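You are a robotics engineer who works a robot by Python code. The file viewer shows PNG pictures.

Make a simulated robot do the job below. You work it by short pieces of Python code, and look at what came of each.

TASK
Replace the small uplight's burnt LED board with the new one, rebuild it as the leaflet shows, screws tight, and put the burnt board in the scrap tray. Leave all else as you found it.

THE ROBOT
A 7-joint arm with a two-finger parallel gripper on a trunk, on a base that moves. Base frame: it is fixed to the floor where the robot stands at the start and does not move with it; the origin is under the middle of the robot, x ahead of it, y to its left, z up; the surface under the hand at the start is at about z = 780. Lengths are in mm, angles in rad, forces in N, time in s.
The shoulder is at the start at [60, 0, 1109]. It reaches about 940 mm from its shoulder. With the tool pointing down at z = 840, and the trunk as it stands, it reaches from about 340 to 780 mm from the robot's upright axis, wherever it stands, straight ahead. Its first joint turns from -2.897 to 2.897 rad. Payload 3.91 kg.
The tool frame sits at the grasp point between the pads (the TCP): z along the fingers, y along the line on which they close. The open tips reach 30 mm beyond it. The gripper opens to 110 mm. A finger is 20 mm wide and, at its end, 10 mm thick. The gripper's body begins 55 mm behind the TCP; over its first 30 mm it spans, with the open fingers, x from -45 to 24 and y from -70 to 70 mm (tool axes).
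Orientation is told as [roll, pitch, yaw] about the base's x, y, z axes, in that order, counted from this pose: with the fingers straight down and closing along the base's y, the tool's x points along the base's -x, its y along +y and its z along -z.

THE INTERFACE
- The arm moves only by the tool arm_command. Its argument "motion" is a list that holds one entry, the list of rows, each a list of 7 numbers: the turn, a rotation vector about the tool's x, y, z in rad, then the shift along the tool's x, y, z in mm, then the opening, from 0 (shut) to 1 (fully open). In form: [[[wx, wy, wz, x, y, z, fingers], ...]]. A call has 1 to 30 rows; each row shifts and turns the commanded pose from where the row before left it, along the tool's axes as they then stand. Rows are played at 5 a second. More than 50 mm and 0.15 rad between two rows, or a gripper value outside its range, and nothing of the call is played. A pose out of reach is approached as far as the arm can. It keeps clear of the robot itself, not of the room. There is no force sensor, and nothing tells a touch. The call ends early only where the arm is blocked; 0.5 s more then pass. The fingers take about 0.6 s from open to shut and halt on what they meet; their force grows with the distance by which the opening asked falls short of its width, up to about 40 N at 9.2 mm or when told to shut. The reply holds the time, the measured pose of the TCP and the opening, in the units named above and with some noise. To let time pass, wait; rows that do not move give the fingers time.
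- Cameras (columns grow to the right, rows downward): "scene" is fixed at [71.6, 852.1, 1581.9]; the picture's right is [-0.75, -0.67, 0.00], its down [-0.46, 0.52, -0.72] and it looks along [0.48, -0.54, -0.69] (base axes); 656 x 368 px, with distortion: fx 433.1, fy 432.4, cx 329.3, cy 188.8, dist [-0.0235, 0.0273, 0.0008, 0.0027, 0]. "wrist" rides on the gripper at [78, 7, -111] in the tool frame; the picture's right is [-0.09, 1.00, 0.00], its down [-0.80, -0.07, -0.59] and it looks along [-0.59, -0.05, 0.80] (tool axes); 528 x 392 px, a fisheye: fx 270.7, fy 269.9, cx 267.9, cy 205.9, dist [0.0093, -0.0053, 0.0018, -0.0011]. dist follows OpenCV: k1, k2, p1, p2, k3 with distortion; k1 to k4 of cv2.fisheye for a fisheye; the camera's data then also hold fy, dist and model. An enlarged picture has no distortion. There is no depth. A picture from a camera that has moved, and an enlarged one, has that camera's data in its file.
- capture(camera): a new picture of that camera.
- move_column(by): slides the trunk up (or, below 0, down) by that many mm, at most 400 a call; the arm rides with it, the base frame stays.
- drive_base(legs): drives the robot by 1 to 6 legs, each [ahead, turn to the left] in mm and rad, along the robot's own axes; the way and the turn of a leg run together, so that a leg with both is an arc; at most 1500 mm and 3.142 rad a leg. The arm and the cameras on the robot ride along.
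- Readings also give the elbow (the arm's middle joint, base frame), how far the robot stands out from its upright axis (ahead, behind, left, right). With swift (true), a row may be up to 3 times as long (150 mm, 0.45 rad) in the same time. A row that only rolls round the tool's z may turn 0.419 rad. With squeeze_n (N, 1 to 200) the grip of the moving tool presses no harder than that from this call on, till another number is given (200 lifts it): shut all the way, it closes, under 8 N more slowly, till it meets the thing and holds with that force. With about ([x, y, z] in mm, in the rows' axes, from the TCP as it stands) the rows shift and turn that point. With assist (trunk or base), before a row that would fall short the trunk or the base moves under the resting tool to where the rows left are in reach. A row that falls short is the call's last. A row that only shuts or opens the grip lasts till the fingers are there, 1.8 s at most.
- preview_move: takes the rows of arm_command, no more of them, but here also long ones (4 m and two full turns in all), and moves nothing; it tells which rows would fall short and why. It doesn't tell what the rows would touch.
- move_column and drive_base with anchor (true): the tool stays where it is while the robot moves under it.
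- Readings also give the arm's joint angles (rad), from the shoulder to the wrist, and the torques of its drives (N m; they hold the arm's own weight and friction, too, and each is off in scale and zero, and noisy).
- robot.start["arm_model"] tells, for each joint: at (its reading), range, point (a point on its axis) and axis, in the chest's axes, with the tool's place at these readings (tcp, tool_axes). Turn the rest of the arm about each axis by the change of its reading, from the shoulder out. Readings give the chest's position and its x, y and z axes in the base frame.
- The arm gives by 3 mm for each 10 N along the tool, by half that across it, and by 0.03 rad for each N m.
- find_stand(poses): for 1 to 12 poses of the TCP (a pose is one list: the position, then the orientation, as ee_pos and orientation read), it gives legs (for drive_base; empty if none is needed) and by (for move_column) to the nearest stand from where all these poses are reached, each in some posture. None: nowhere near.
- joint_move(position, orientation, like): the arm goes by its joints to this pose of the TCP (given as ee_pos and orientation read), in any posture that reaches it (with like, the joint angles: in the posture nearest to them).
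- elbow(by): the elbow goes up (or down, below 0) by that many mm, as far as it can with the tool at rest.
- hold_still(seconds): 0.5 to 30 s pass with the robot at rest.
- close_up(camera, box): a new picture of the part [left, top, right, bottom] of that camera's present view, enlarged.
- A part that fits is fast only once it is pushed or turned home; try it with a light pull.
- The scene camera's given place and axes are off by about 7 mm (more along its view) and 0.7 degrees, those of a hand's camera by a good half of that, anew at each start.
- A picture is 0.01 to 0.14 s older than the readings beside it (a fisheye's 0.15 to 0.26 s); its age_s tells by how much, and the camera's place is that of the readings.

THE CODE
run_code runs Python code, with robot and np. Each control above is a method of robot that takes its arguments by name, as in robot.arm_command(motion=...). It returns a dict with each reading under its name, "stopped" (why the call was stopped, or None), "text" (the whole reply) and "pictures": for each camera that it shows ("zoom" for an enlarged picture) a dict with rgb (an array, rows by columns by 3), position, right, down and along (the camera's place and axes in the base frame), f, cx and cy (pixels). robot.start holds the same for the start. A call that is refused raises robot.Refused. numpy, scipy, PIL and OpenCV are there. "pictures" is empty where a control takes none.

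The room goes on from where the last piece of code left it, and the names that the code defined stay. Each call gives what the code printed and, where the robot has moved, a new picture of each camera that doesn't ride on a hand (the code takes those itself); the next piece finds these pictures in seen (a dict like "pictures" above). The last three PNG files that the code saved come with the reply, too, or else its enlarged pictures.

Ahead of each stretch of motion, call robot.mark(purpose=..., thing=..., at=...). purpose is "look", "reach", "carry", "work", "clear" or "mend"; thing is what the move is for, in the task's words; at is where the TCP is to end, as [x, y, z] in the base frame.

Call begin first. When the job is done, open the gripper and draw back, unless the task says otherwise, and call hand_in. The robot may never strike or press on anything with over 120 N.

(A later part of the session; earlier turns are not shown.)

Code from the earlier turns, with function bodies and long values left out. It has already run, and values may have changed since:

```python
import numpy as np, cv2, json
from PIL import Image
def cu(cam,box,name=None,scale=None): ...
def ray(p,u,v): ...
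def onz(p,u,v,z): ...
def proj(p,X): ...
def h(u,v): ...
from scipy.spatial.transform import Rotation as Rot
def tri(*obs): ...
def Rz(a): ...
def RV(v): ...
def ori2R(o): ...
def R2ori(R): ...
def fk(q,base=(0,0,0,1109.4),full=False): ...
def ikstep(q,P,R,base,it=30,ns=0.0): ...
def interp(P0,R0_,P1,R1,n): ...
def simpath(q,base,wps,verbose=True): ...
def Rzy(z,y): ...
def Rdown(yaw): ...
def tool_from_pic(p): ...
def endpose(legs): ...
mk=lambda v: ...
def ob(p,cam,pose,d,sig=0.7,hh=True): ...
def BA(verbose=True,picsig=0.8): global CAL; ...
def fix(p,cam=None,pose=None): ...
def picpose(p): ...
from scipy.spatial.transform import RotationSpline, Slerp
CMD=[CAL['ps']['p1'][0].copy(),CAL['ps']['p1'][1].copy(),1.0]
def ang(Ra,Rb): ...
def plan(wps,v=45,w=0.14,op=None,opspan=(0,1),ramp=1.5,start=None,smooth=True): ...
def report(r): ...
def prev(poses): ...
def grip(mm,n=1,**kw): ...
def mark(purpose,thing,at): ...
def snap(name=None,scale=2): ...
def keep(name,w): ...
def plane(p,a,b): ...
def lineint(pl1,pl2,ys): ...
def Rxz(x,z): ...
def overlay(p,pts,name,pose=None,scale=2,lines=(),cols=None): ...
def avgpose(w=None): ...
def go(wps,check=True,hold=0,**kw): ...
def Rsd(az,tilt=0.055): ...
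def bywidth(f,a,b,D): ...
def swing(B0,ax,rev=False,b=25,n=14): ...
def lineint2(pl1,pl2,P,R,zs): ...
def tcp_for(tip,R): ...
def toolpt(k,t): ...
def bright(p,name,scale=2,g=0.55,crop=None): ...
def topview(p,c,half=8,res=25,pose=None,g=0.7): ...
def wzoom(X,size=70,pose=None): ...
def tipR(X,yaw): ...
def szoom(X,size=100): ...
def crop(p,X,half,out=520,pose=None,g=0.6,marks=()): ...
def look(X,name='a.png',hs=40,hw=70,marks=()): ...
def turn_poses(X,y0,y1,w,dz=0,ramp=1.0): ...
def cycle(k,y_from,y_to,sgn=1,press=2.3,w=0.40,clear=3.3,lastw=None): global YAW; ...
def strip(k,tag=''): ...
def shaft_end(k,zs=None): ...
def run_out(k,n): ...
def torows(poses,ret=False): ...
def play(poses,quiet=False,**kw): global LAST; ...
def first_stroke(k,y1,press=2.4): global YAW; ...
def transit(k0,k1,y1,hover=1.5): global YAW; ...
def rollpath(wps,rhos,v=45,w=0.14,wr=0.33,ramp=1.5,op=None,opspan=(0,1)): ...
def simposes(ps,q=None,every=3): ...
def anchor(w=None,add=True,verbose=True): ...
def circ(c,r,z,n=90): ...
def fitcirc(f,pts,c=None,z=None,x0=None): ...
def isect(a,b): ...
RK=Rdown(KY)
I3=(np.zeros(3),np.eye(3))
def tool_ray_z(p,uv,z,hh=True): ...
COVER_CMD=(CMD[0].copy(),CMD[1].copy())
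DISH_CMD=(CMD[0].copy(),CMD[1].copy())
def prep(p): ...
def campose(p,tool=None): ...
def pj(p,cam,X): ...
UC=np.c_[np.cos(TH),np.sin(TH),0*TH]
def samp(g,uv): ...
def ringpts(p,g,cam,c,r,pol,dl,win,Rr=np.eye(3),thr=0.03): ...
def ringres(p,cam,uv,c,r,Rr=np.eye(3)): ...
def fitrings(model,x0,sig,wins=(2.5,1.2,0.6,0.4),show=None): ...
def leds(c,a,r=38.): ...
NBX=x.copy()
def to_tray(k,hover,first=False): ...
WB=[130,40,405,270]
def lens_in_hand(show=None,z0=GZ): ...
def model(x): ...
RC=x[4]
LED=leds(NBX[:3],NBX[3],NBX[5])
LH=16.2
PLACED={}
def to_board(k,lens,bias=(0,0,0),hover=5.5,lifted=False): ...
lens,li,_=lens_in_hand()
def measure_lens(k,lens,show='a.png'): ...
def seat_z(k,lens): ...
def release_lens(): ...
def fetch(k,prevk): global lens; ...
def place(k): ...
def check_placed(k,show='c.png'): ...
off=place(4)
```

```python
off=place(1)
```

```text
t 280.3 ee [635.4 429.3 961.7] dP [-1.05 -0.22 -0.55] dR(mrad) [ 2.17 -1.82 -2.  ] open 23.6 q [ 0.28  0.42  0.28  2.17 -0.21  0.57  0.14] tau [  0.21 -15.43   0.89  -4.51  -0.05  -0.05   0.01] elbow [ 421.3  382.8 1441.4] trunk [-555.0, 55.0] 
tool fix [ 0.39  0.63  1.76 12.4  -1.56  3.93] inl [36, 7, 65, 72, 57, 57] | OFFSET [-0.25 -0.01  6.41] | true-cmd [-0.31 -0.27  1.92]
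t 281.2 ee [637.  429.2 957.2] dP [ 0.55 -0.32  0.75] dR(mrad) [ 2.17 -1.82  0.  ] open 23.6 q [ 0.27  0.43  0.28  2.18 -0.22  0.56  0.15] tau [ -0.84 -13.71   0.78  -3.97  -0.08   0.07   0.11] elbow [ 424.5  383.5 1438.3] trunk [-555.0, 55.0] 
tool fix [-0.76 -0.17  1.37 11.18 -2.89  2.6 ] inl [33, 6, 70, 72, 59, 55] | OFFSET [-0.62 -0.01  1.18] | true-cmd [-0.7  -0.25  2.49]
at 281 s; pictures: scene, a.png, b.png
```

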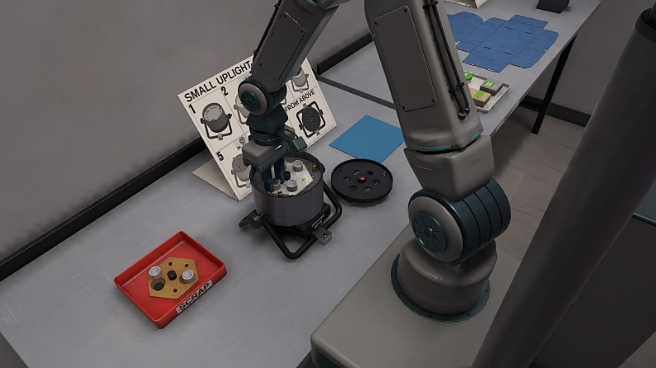

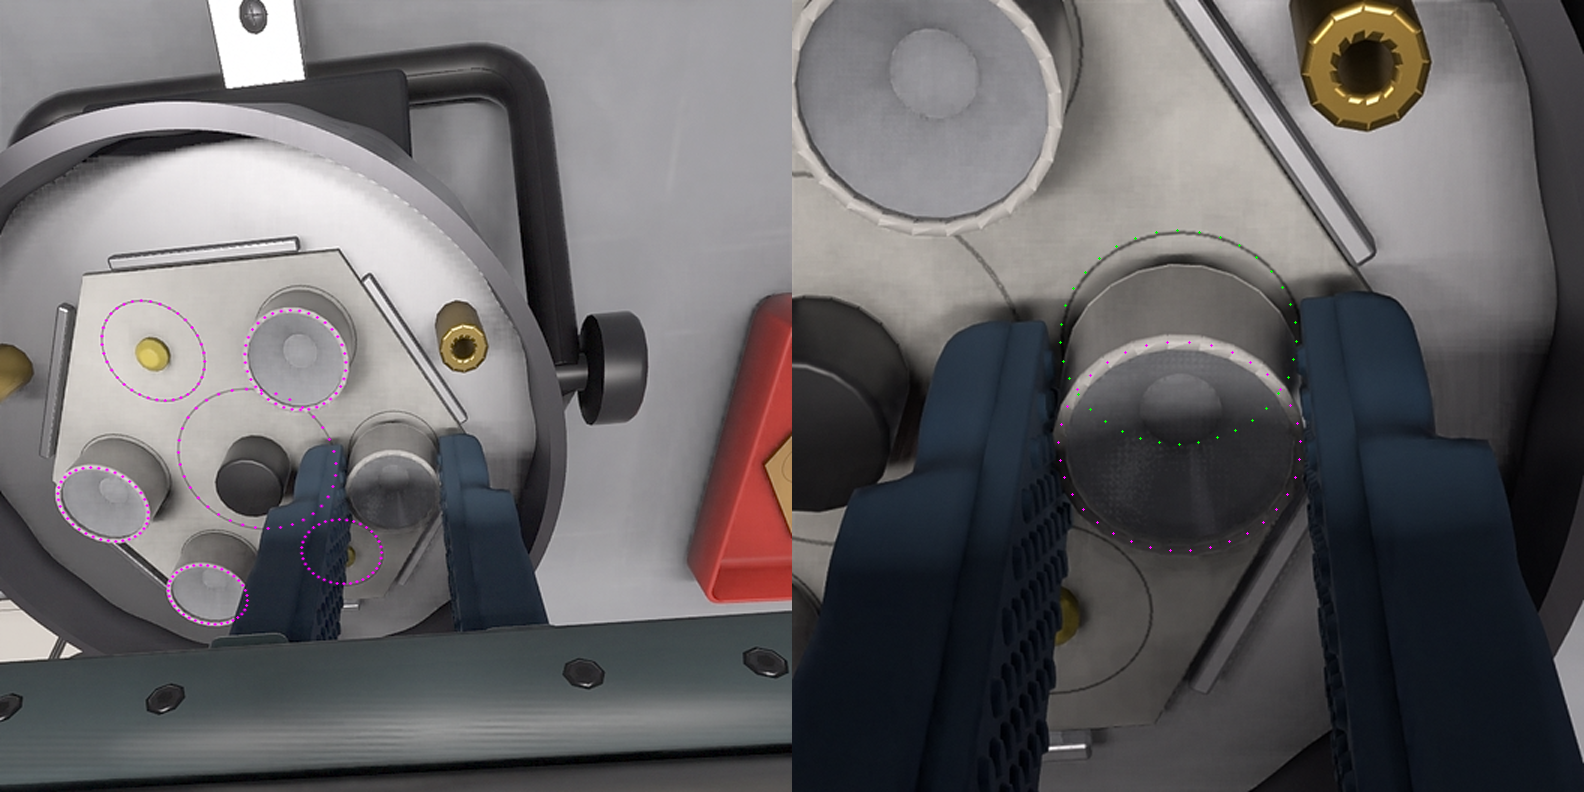

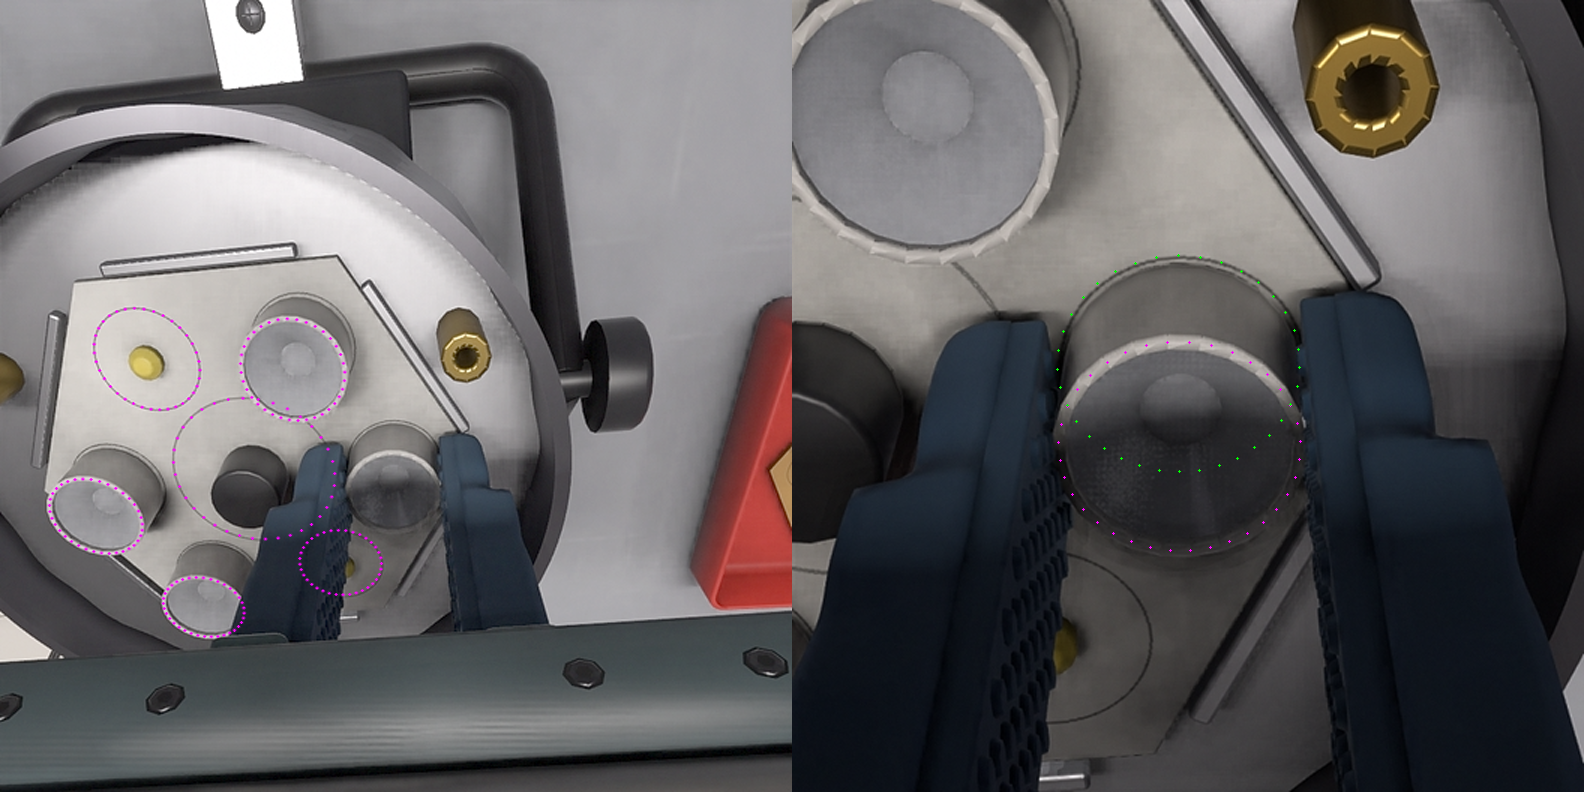

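```python
def measure_lens(k,lens,show='a.png'):
    w=snap();T0=avgpose(w);a=cu('wrist',WB);z=cu('wrist',[205,110,330,235]);pk=list(PLACED)
    def tool(x): return (T0[0]+x[:3],RV(x[3:6]/1000)@T0[1])
    def model(x):
        cam=campose(a,tool(x));M=[(a,cam,NBX[:3],RC,-1,0.5)]
        for j in range(6):
            if j!=k: M.append((a,cam,LED[j],12.46,-1,0.4))
        for i,j in enumerate(pk): M.append((a,cam,PLACED[j]+[x[7+2*i],x[8+2*i],x[6]],11.38,1,0.9))
        return M
    x,inl=fitrings(model,np.zeros(7+2*len(pk)),[2,2,2,.6,.6,1,.2]+[.15]*(2*len(pk)),wins=(2.0,1.0,.5,.3),show=show)
    P,R=tool(x);top=P+R@lens;off=top-LED[k]-[0,0,LH]
    im=cv2.resize(z['rgb'],None,fx=1.5,fy=1.5,interpolation=cv2.INTER_CUBIC)
    for cam,c,rr,col in ((campose(z,I3),lens,11.38,(255,0,255)),(campose(z,(P,R)),LED[k],12.46,(0,255,0))):
        for u,v in pj(z,cam,c+UC[::2]*rr): cv2.circle(im,(int(round((u+.5)*1.5-.5)),int(round((v+.5)*1.5-.5))),1,col,-1)
    A=np.array(Image.open(show));Image.fromarray(np.hstack([A,im])).save(show)
    print('tool fix',x,'inl',inl,'| OFFSET',off,'| true-cmd',P-CMD[0]);return off
off=measure_lens(1,lens)
s=cu('scene',[240,140,340,200]);bright(s,'b.png',g=.7)
```

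```text
tool fix [-0.38 -0.13  0.11  2.1  -0.32  0.7  -0.82  0.22 -0.08  0.21  0.    0.24 -0.39] inl [37, 32, 38, 72, 39, 24, 54, 72, 71] | OFFSET [-0.28 -0.14 -0.07] | true-cmd [-0.32 -0.22  1.23]
at 281 s; pictures: a.png, b.png
```

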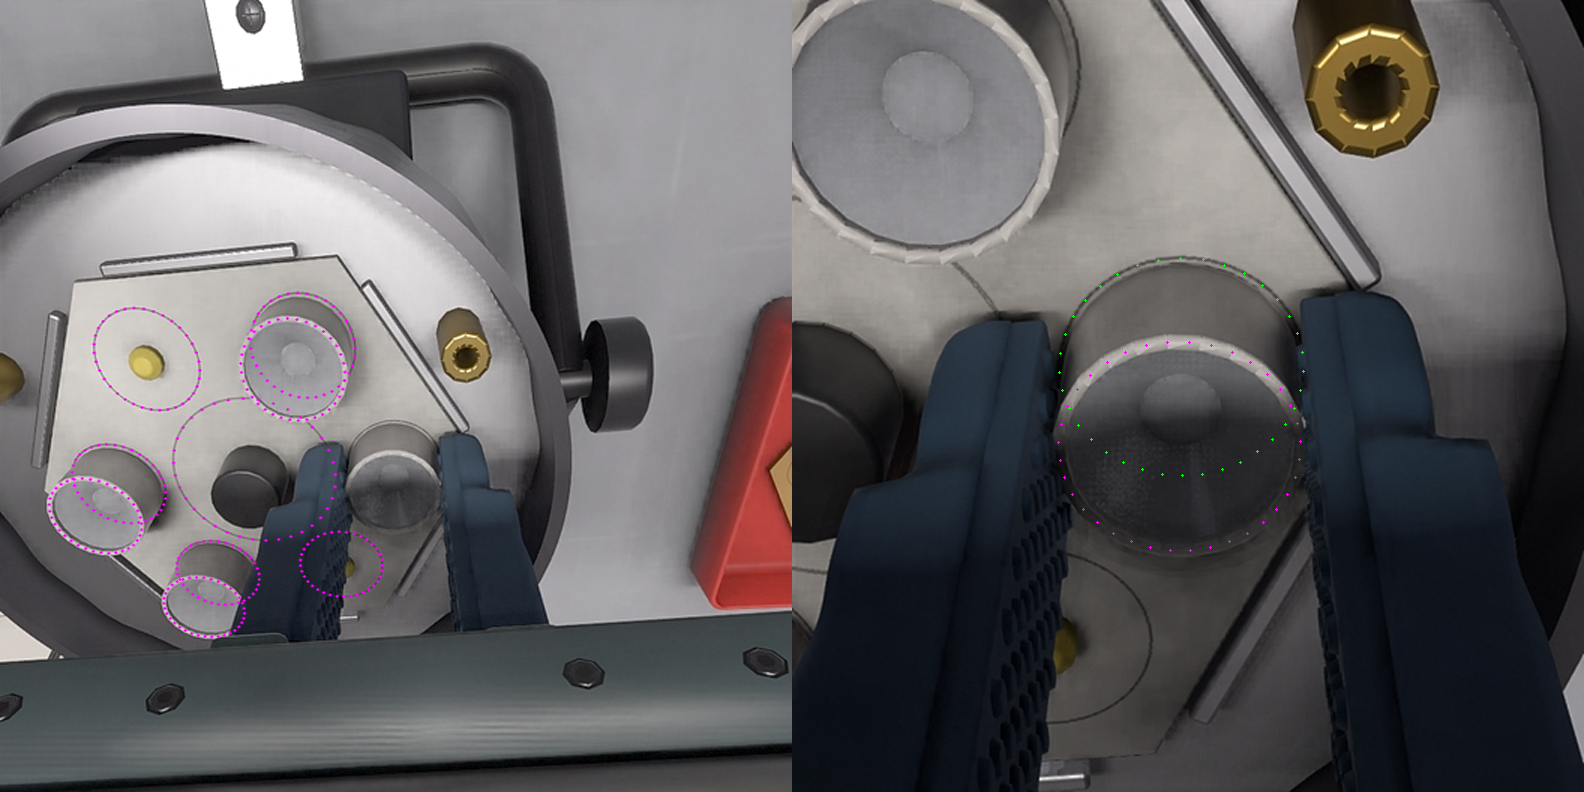

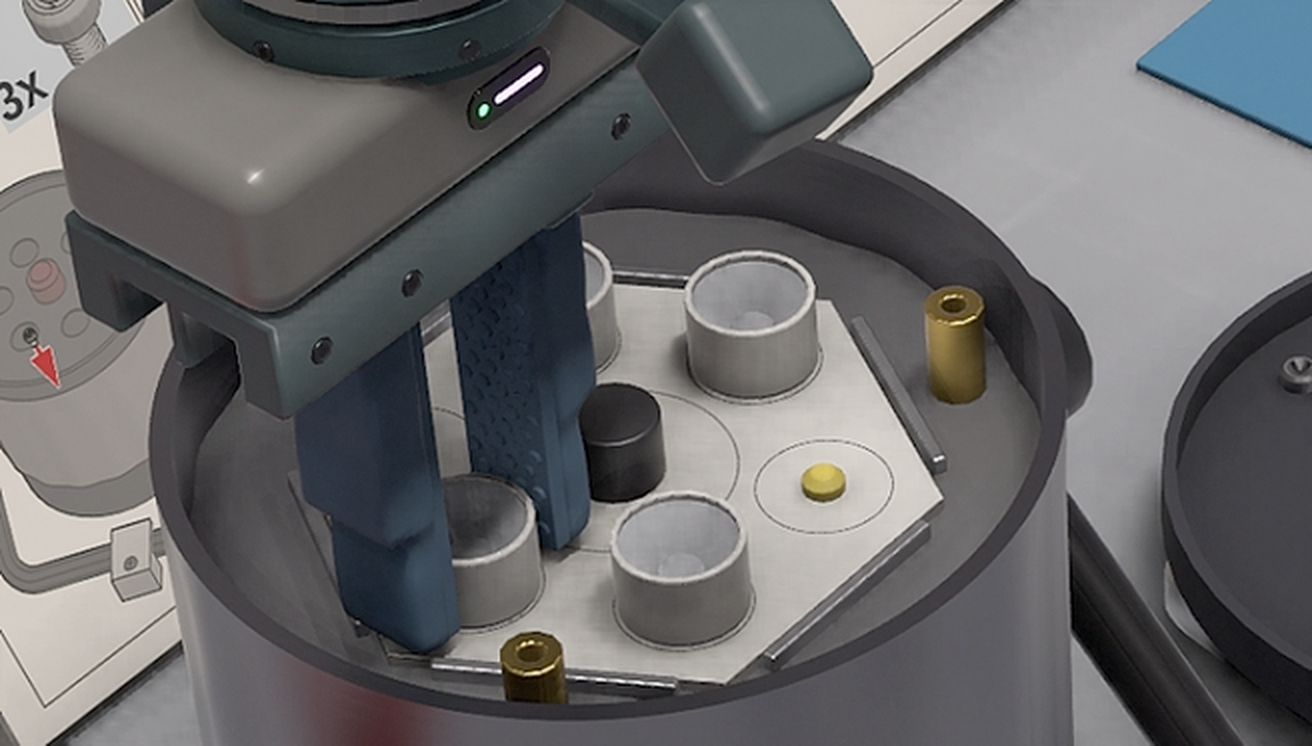

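```python
PLACED[1]=LED[1]+[off[0],off[1],LH]
fetch(0,1)
```

```text
t 285.8 ee [740.2 707.6 821.4] dP [0.73 1.24 1.28] dR(mrad) [ 3.94 -2.12  2.  ] open 30.5 q [-0.41  1.01  0.06  1.48 -0.07  0.65  1.53] tau [ -0.3  -23.42   0.69  -5.35  -0.01   0.06   0.04] elbow [ 537.9  575.3 1279. ] trunk [-555.0, 55.0] 
t 286.8 ee [739.3 705.2 820.9] dP [-0.17 -1.16  0.78] dR(mrad) [ 3.94 -2.12  2.  ] open 23.0 q [-0.41  1.01  0.06  1.48 -0.07  0.65  1.53] tau [ -0.17 -23.45   0.31  -5.02  -0.05   0.06   0.05] elbow [ 537.9  575.3 1279. ] trunk [-555.0, 55.0] 
lens in hand [ 0.21 -0.06 17.7 ] [65]
placed 1 offset by scene [-0.61  0.21] [59]
at 287 s; pictures: scene, b.png, c.png
```

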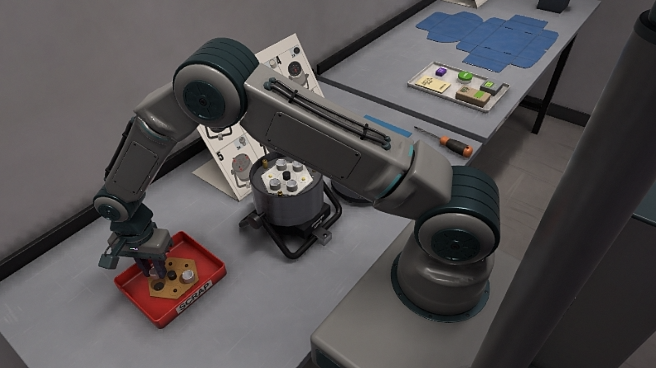

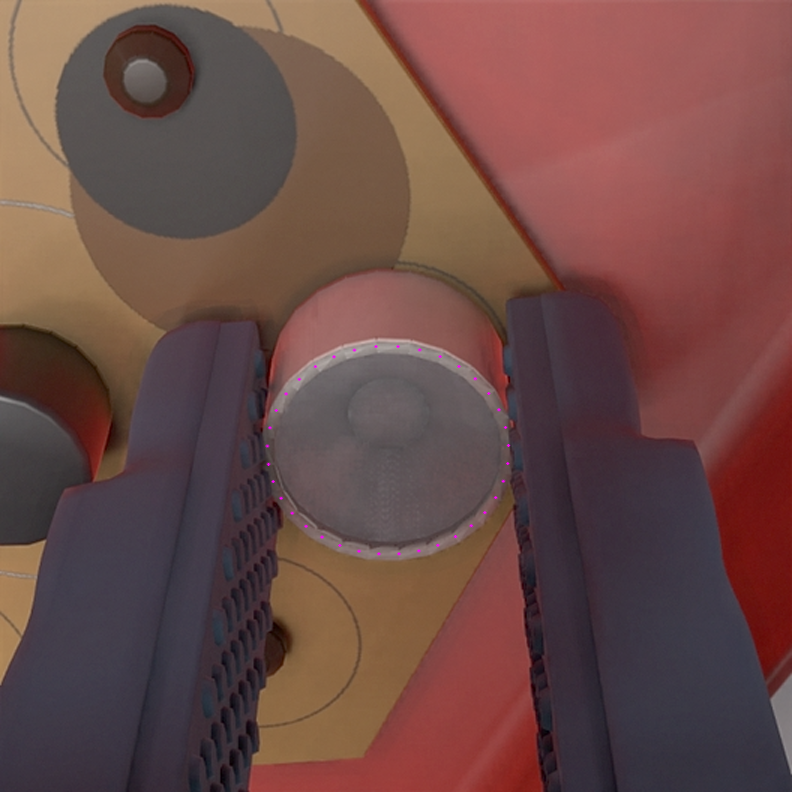

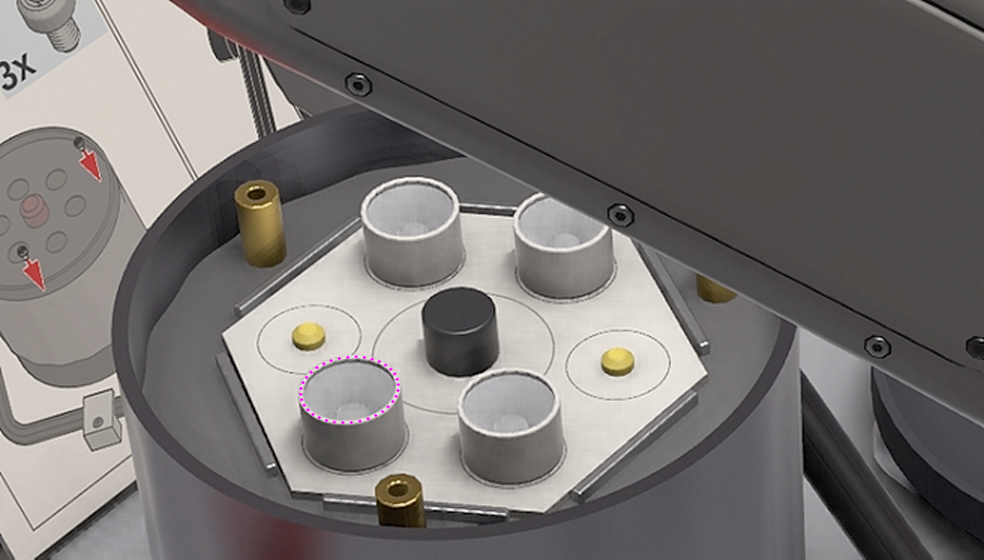

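```python
off=place(0)
```

```text
t 290.3 ee [668.9 413.4 961. ] dP [-1.57  0.37 -1.3 ] dR(mrad) [ 3.36 -1.3   2.  ] open 23.0 q [ 0.12  0.47  0.04  2.06 -0.02  0.61  0.97] tau [ -0.63 -16.76  -0.06  -4.74   0.    -0.05   0.13] elbow [ 434.3  405.8 1432.2] trunk [-555.0, 55.0] 
tool fix [ 0.85 -0.13  0.38  3.41  5.61 -0.73 -0.79 -0.02 -0.02  0.18 -0.08  0.19 -0.37  0.25 -0.1 ] inl [43, 37, 38, 72, 26, 21, 33, 68, 52, 70] | OFFSET [-0.54 -0.65  4.33] | true-cmd [-0.45 -0.78 -0.18]
t 291.4 ee [670.7 413.9 957.3] dP [-0.22  0.32  0.8 ] dR(mrad) [ 3.94 -2.12  2.  ] open 23.0 q [ 0.11  0.48  0.04  2.06 -0.03  0.6   0.98] tau [ -0.29 -16.16   0.44  -4.49  -0.05   0.02   0.04] elbow [ 438.2  408.  1430.5] trunk [-555.0, 55.0] 
tool fix [-0.26 -0.02  0.77  4.21  0.41 -1.1  -0.65  0.05 -0.04  0.17 -0.01  0.13 -0.34  0.2  -0.06] inl [40, 37, 36, 72, 30, 21, 24, 71, 53, 71] | OFFSET [ 0.34  0.9  -0.09] | true-cmd [-0.13  0.2   1.2 ]
at 291 s; pictures: scene, a.png, b.png
```

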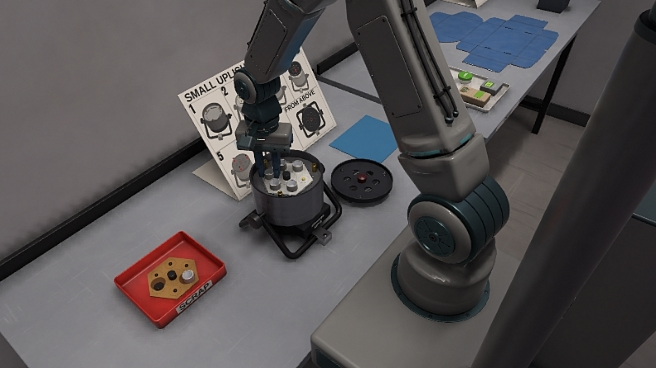

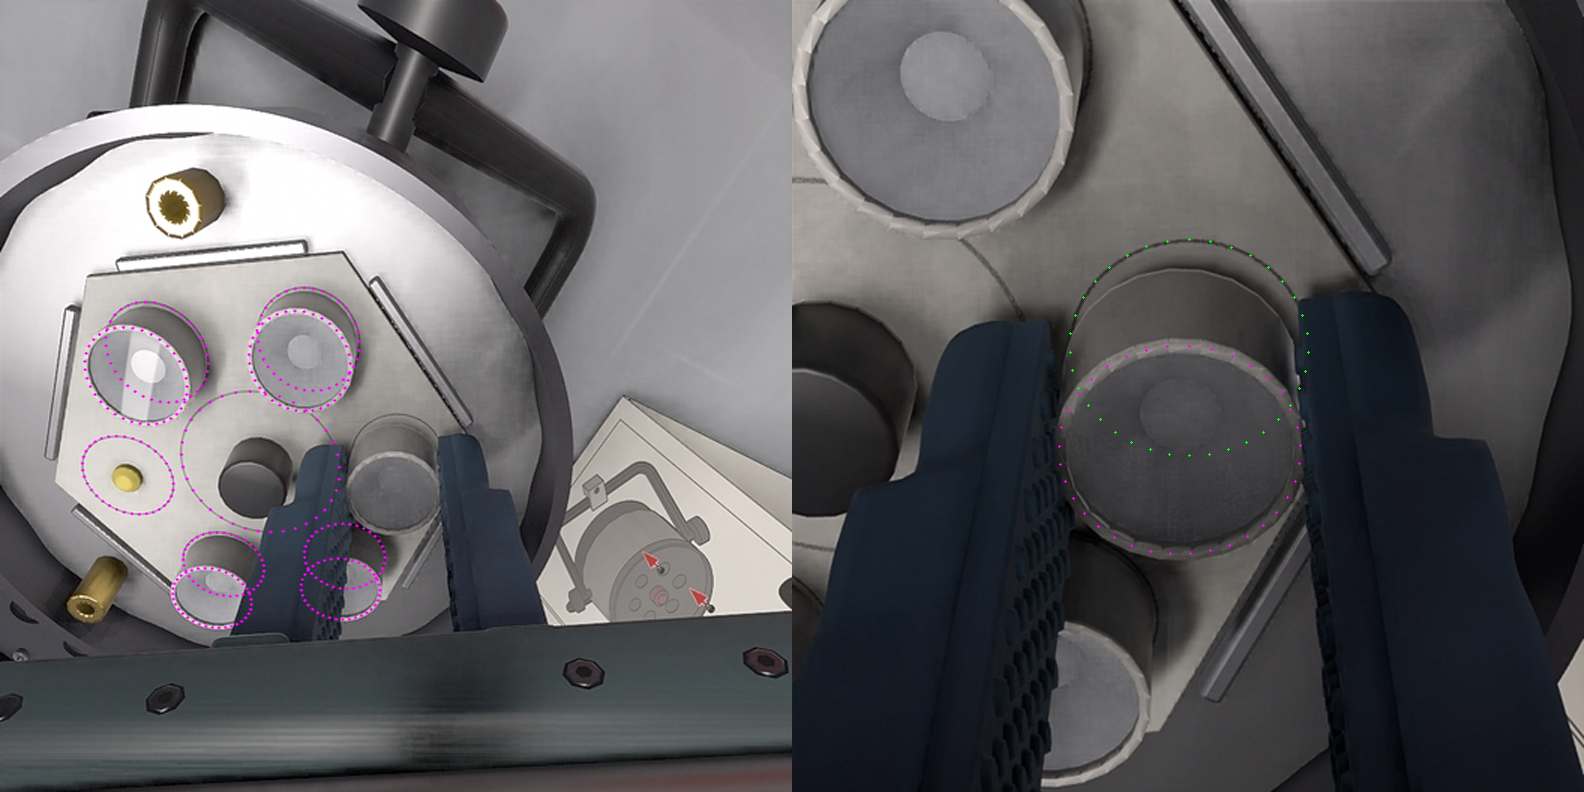

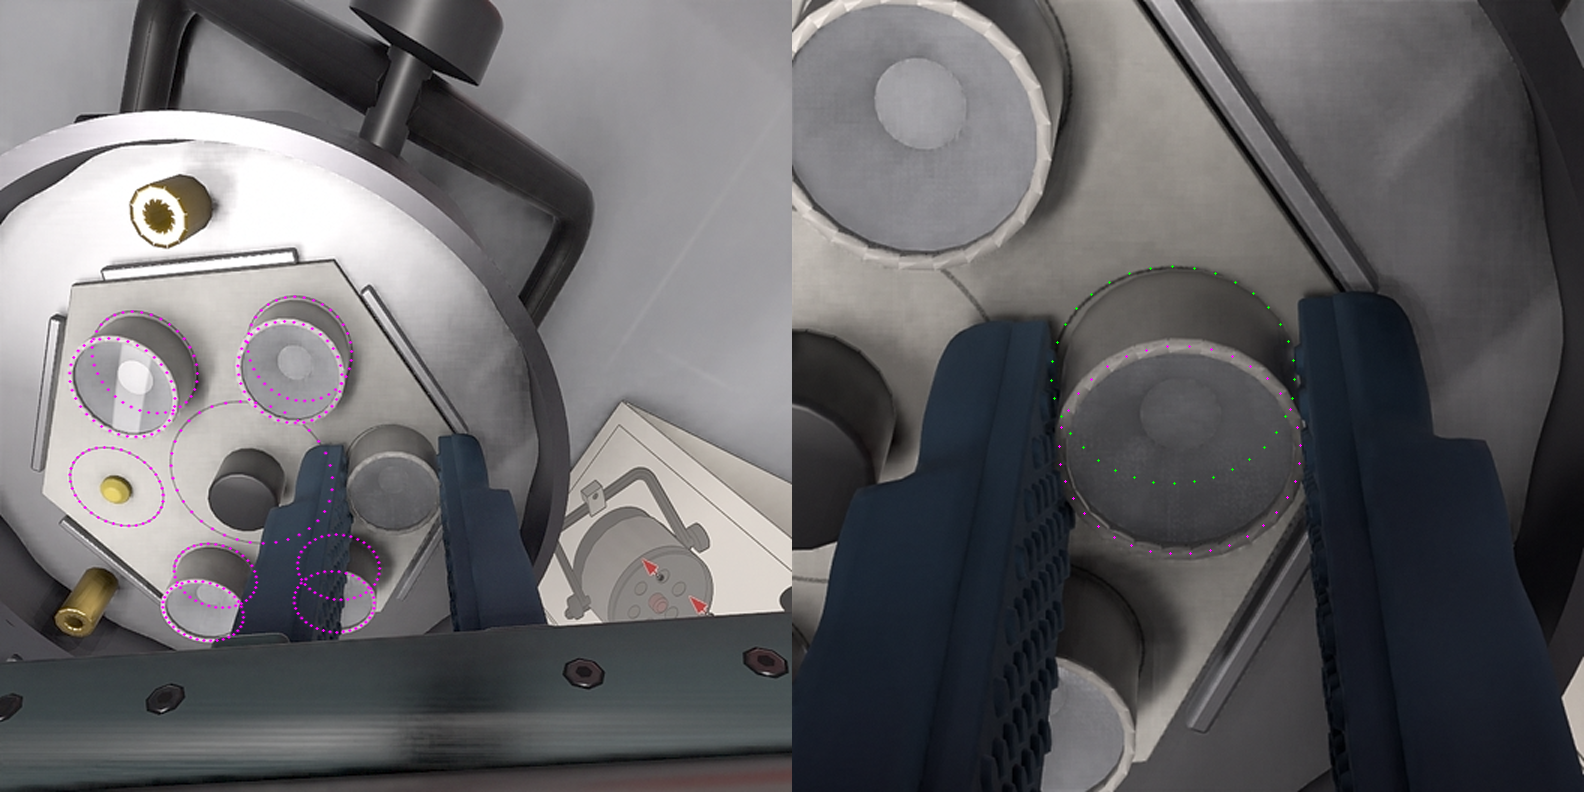

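```python
c0=CMD[0].copy()
r=play([(c0+np.array(d),CMD[1],0) for d in ([-0.2,-0.5,0.7],[-0.45,-1.1,0.9],[-0.45,-1.1,0.6],[-0.45,-1.1,0.6])])
off=measure_lens(0,lens)
```

```text
t 292.3 ee [670.2 413.4 956.6] dP [-0.27  0.92 -0.5 ] dR(mrad) [ 3.94 -2.12  2.  ] open 23.0 q [ 0.11  0.48  0.04  2.06 -0.03  0.6   0.98] tau [ -0.54 -15.85   0.23  -5.08  -0.02   0.03   0.1 ] elbow [ 440.5  406.6 1430.2] trunk [-555.0, 55.0] 
tool fix [-0.38  0.28  0.33  2.75  2.72 -1.18 -0.81  0.05 -0.07  0.18 -0.05  0.12 -0.45  0.25 -0.11] inl [44, 38, 37, 72, 31, 21, 35, 68, 47, 69] | OFFSET [-0.42  0.25 -0.35] | true-cmd [-0.41  0.66  0.35]
at 292 s; pictures: scene, a.png
```

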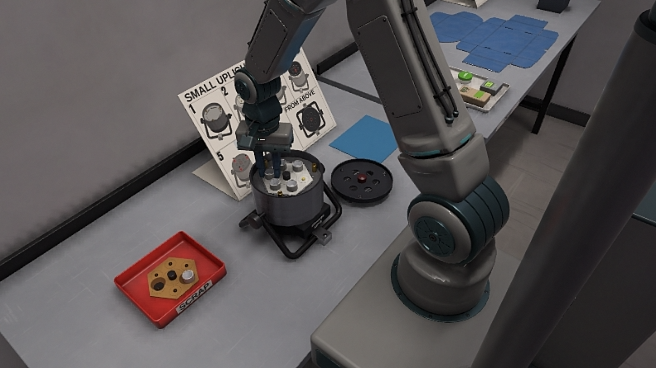

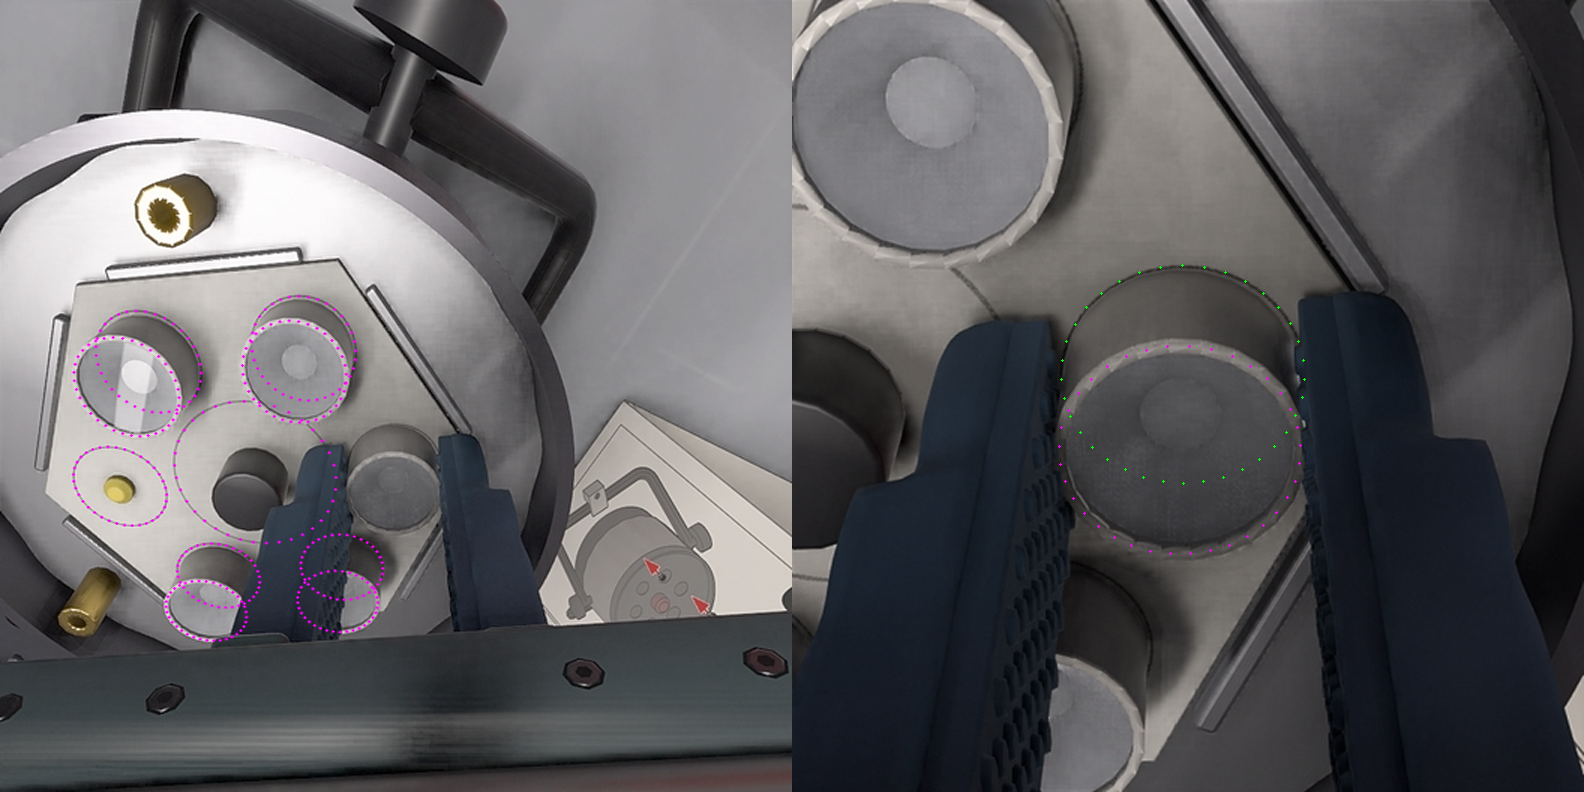

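```python
PLACED[0]=LED[0]+[off[0],off[1],LH]
fetch(3,0)
```

```text
t 296.8 ee [676.5 662.8 818.8] dP [-0.7   0.   -1.32] dR(mrad) [ 3.6   0.07 -6.  ] open 30.1 q [-0.4   0.89  0.05  1.79 -0.08  0.46  1.54] tau [ -0.32 -21.     0.52  -4.03  -0.03  -0.02   0.07] elbow [ 516.1  559.2 1319.6] trunk [-555.0, 55.0] 
t 297.8 ee [677.1 664.4 820.3] dP [-0.1   1.6   0.18] dR(mrad) [ 6.15 -1.78  3.99] open 23.0 q [-0.4   0.89  0.05  1.79 -0.08  0.46  1.53] tau [ -0.15 -21.44   0.37  -4.01  -0.03  -0.02   0.09] elbow [ 515.8  559.7 1321.5] trunk [-555.0, 55.0] 
lens in hand [-0.28 -0.08 16.74] [69]
placed 0 offset by scene [-0.98  0.66] [67]
at 298 s; pictures: scene, b.png, c.png
```

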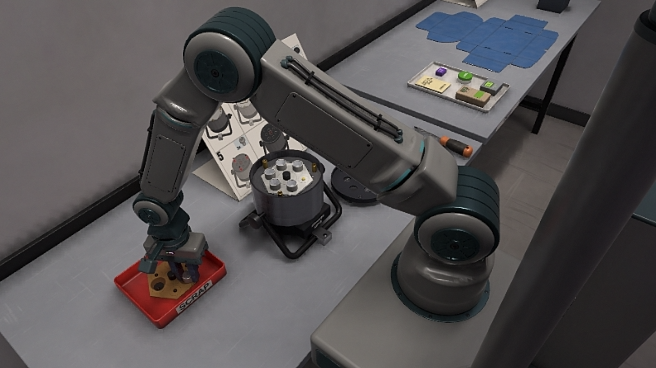

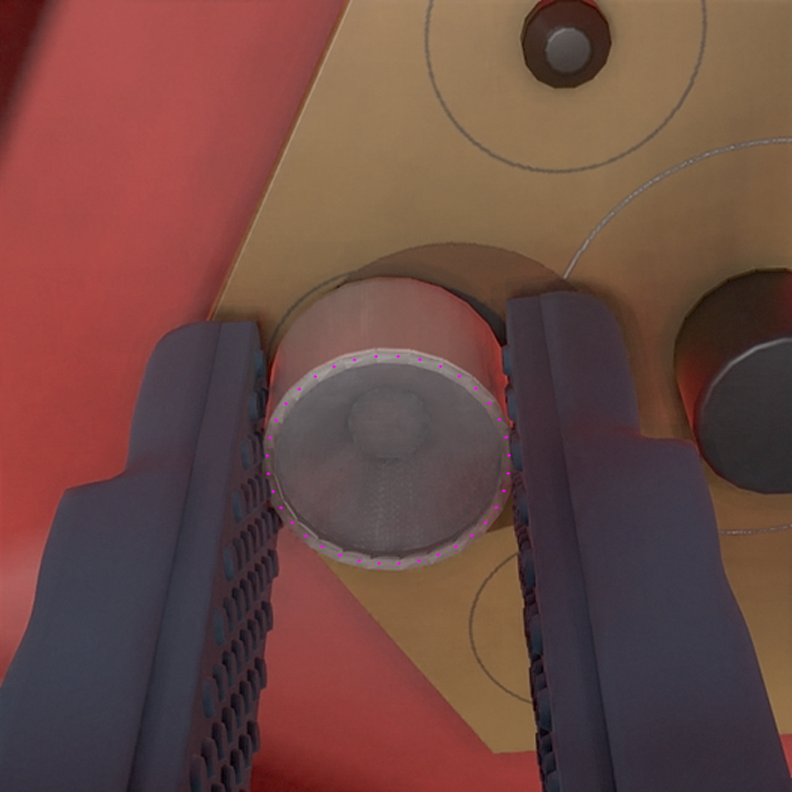

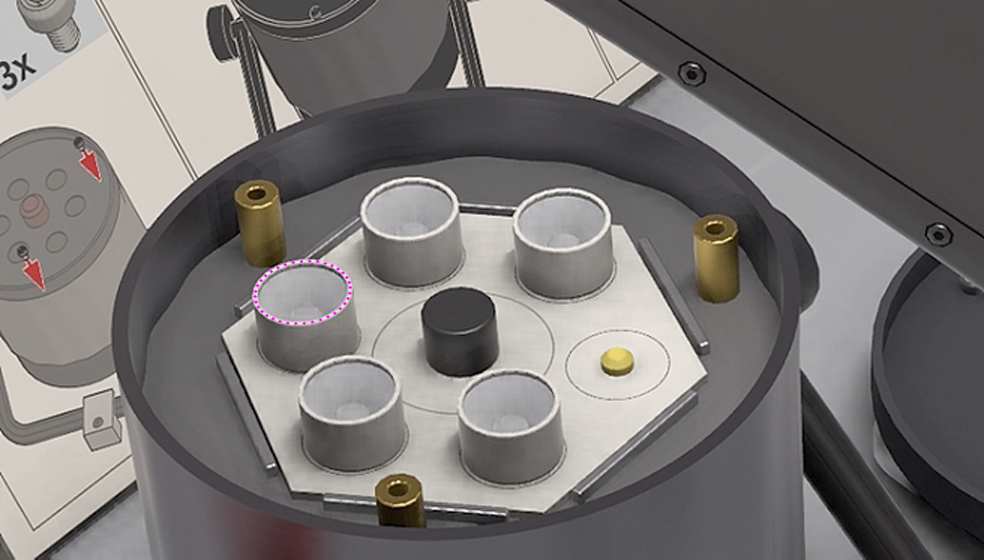

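```python
off=place(3)
```

```text
t 301.3 ee [607.5 371.  961.6] dP [-0.04  1.04  0.25] dR(mrad) [ 6.15 -1.78  3.99] open 23.1 q [ 0.21  0.36  0.02  2.26 -0.01  0.52  0.84] tau [ -0.07 -13.58   0.03  -4.32  -0.02   0.04   0.01] elbow [ 403.1  390.9 1454. ] trunk [-555.0, 55.0] 
tool fix [-0.3   0.31  0.    4.02  0.01 -0.84 -0.51  0.03  0.08  0.15 -0.08  0.04 -0.15  0.15 -0.04  0.01 -0.13] inl [45, 19, 38, 37, 13, 34, 67, 70, 17, 71, 69] | OFFSET [-0.47  1.07  5.1 ] | true-cmd [-0.49  0.91  0.6 ]
t 302.4 ee [607.  369.6 956.1] dP [-0.93  0.55  0.55] dR(mrad) [ 6.15 -1.78  3.99] open 23.1 q [ 0.21  0.38  0.02  2.26 -0.    0.5   0.84] tau [ -0.11 -13.74   0.05  -3.83  -0.06  -0.09   0.04] elbow [ 405.5  390.3 1449.3] trunk [-555.0, 55.0] 
tool fix [ 0.39  0.33 -0.09  0.67 -0.09 -1.23 -0.59  0.09  0.01  0.21 -0.02  0.15 -0.3   0.17  0.02  0.01 -0.09] inl [43, 17, 38, 38, 13, 36, 65, 69, 17, 71, 68] | OFFSET [ 0.33  0.37 -0.47] | true-cmd [-0.08  1.18  0.83]
at 302 s; pictures: scene, a.png, b.png
```

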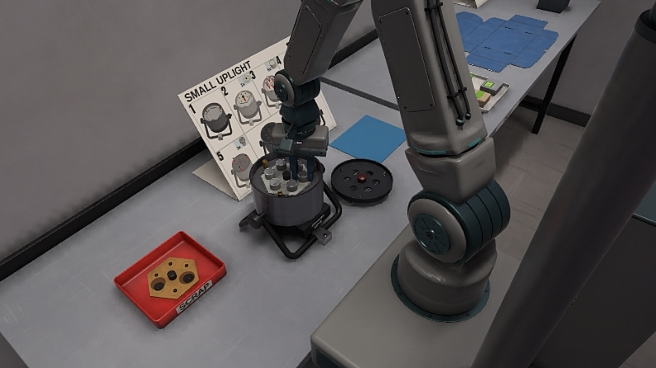

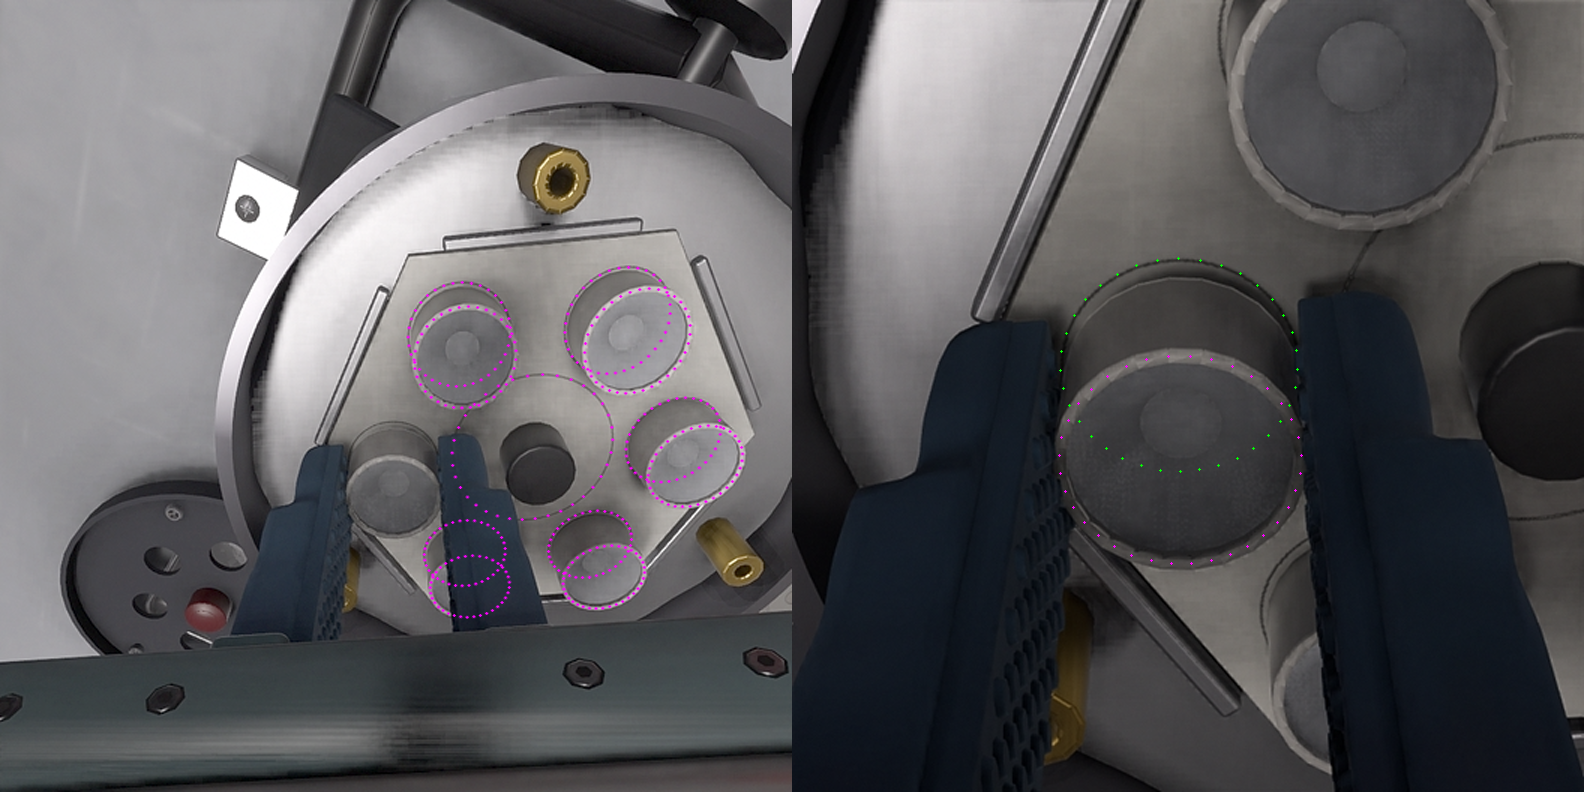

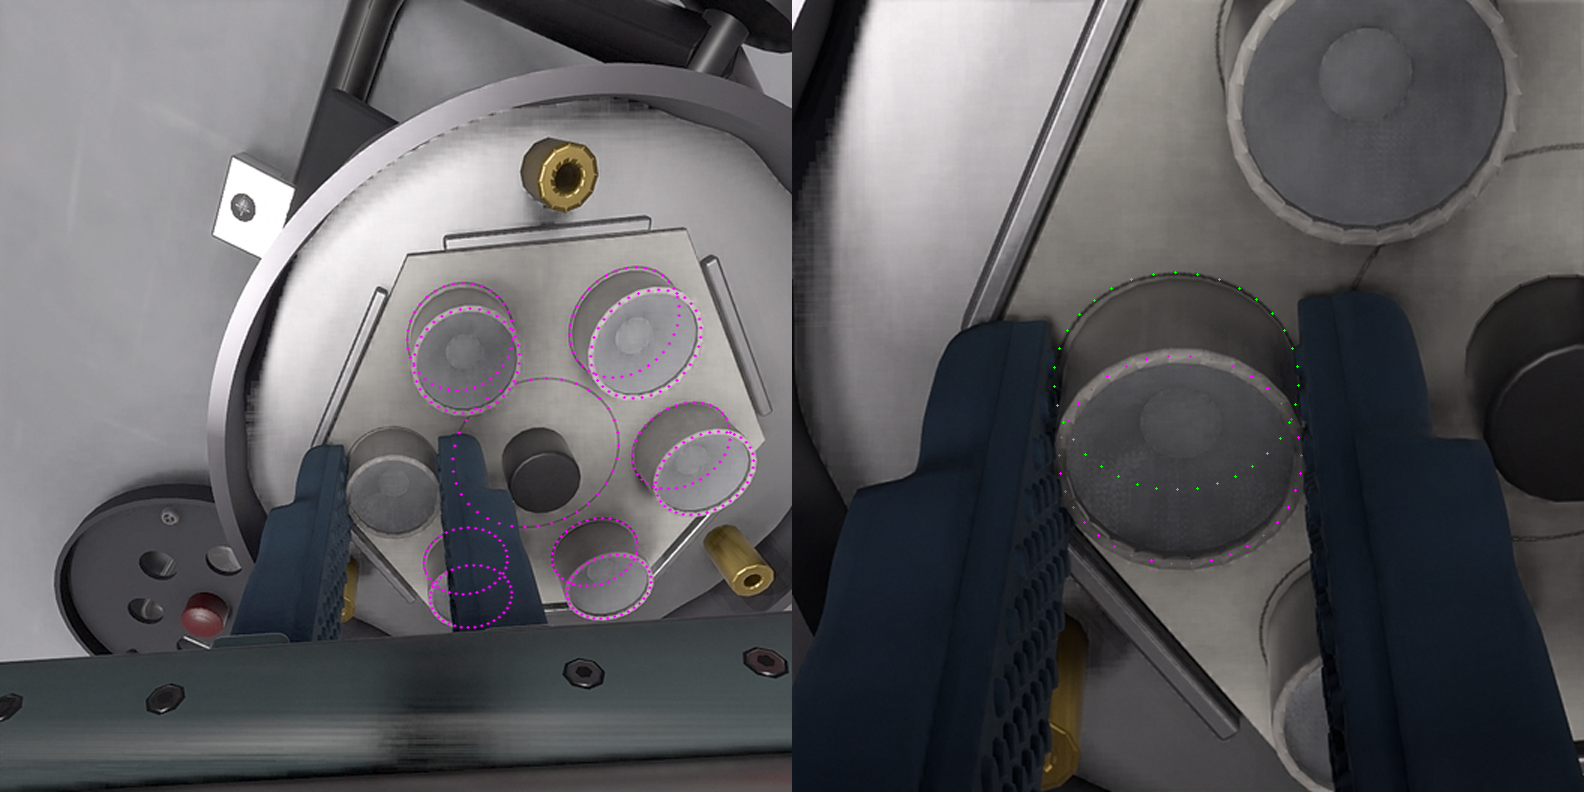

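```python
print(DISH_CMD, COVER_CMD)
play(release_lens(),quiet=True)
c0=CMD[0].copy();Tc=np.array([590.3,177.8,833.0]);sl_=Slerp([0,1],Rot.from_matrix([CMD[1],RK]));Rm=lambda s:sl_(s).as_matrix()
mark('reach','cover',Tc)
wps=[(c0+[0,0,18],CMD[1]),(np.r_[(c0+(Tc-c0)*0.06)[:2],1008],Rm(.15))]
go(wps,op=36,hold=2)
check_placed(3)
a=cu('wrist',[60,0,460,300],'a.png')
```

```text
(array([590.8, 176.9, 826.4]), array([[-1.  , -0.09, -0.  ],
       [-0.09,  1.  , -0.  ],
       [ 0.  , -0.  , -1.  ]])) (array([638.6, 391.7, 977.6]), array([[-1.  , -0.09, -0.  ],
       [-0.09,  1.  , -0.  ],
       [ 0.  , -0.  , -1.  ]]))
t 304.9 ee [ 605.6  357.6 1008.2] dP [-1.28  0.02  0.2 ] dR(mrad) [ 4.22 -1.49 -2.35] open 36.0 q [ 0.26  0.26  0.04  2.23 -0.01  0.65  0.66] tau [ -0.89 -12.61  -0.09  -5.    -0.07   0.04   0.13] elbow [ 364.7  389.4 1467.9] trunk [-555.0, 55.0] 
placed 3 offset by scene [-0.03  0.78] [63]
at 305 s; pictures: scene, c.png, a.png
```

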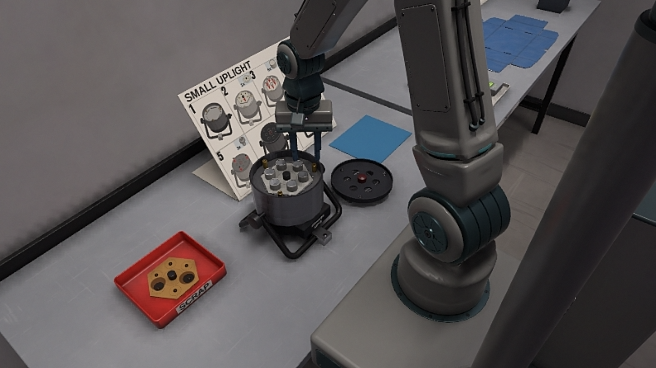

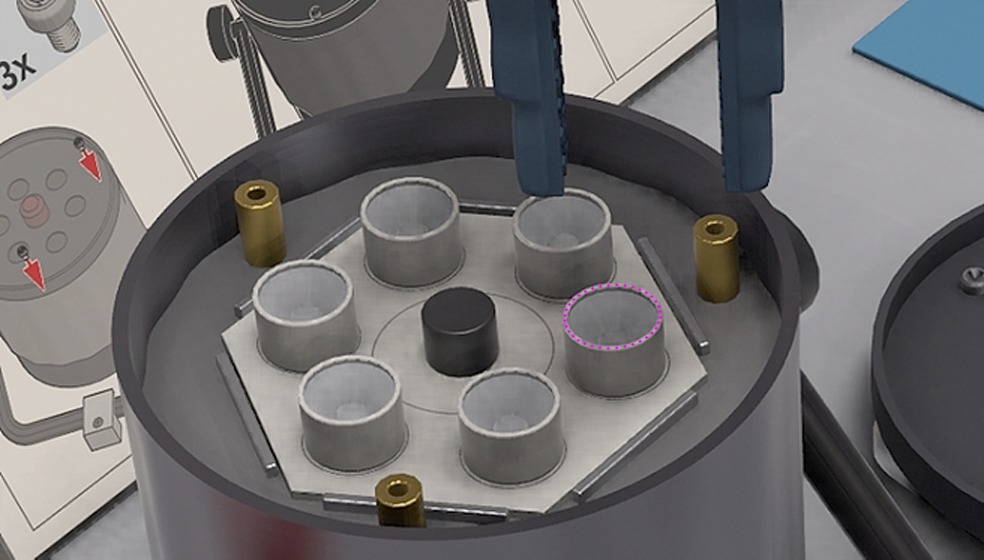

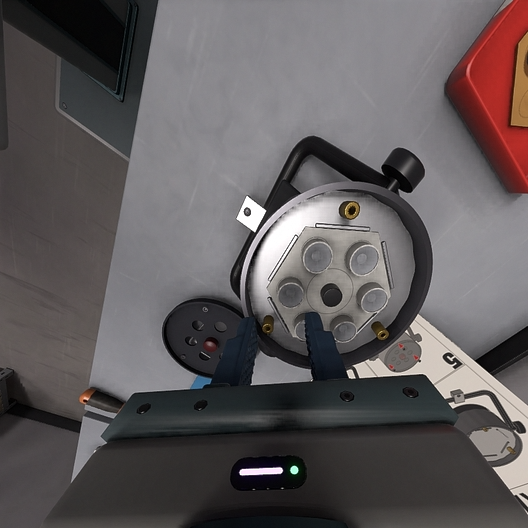

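```python
a=cu('wrist',[262,205,402,345],'a.png',scale=2)
lens_final_w=a;lens_final_s=cu('scene',[240,140,340,200])
```

```text
at 305 s; pictures: a.png
```

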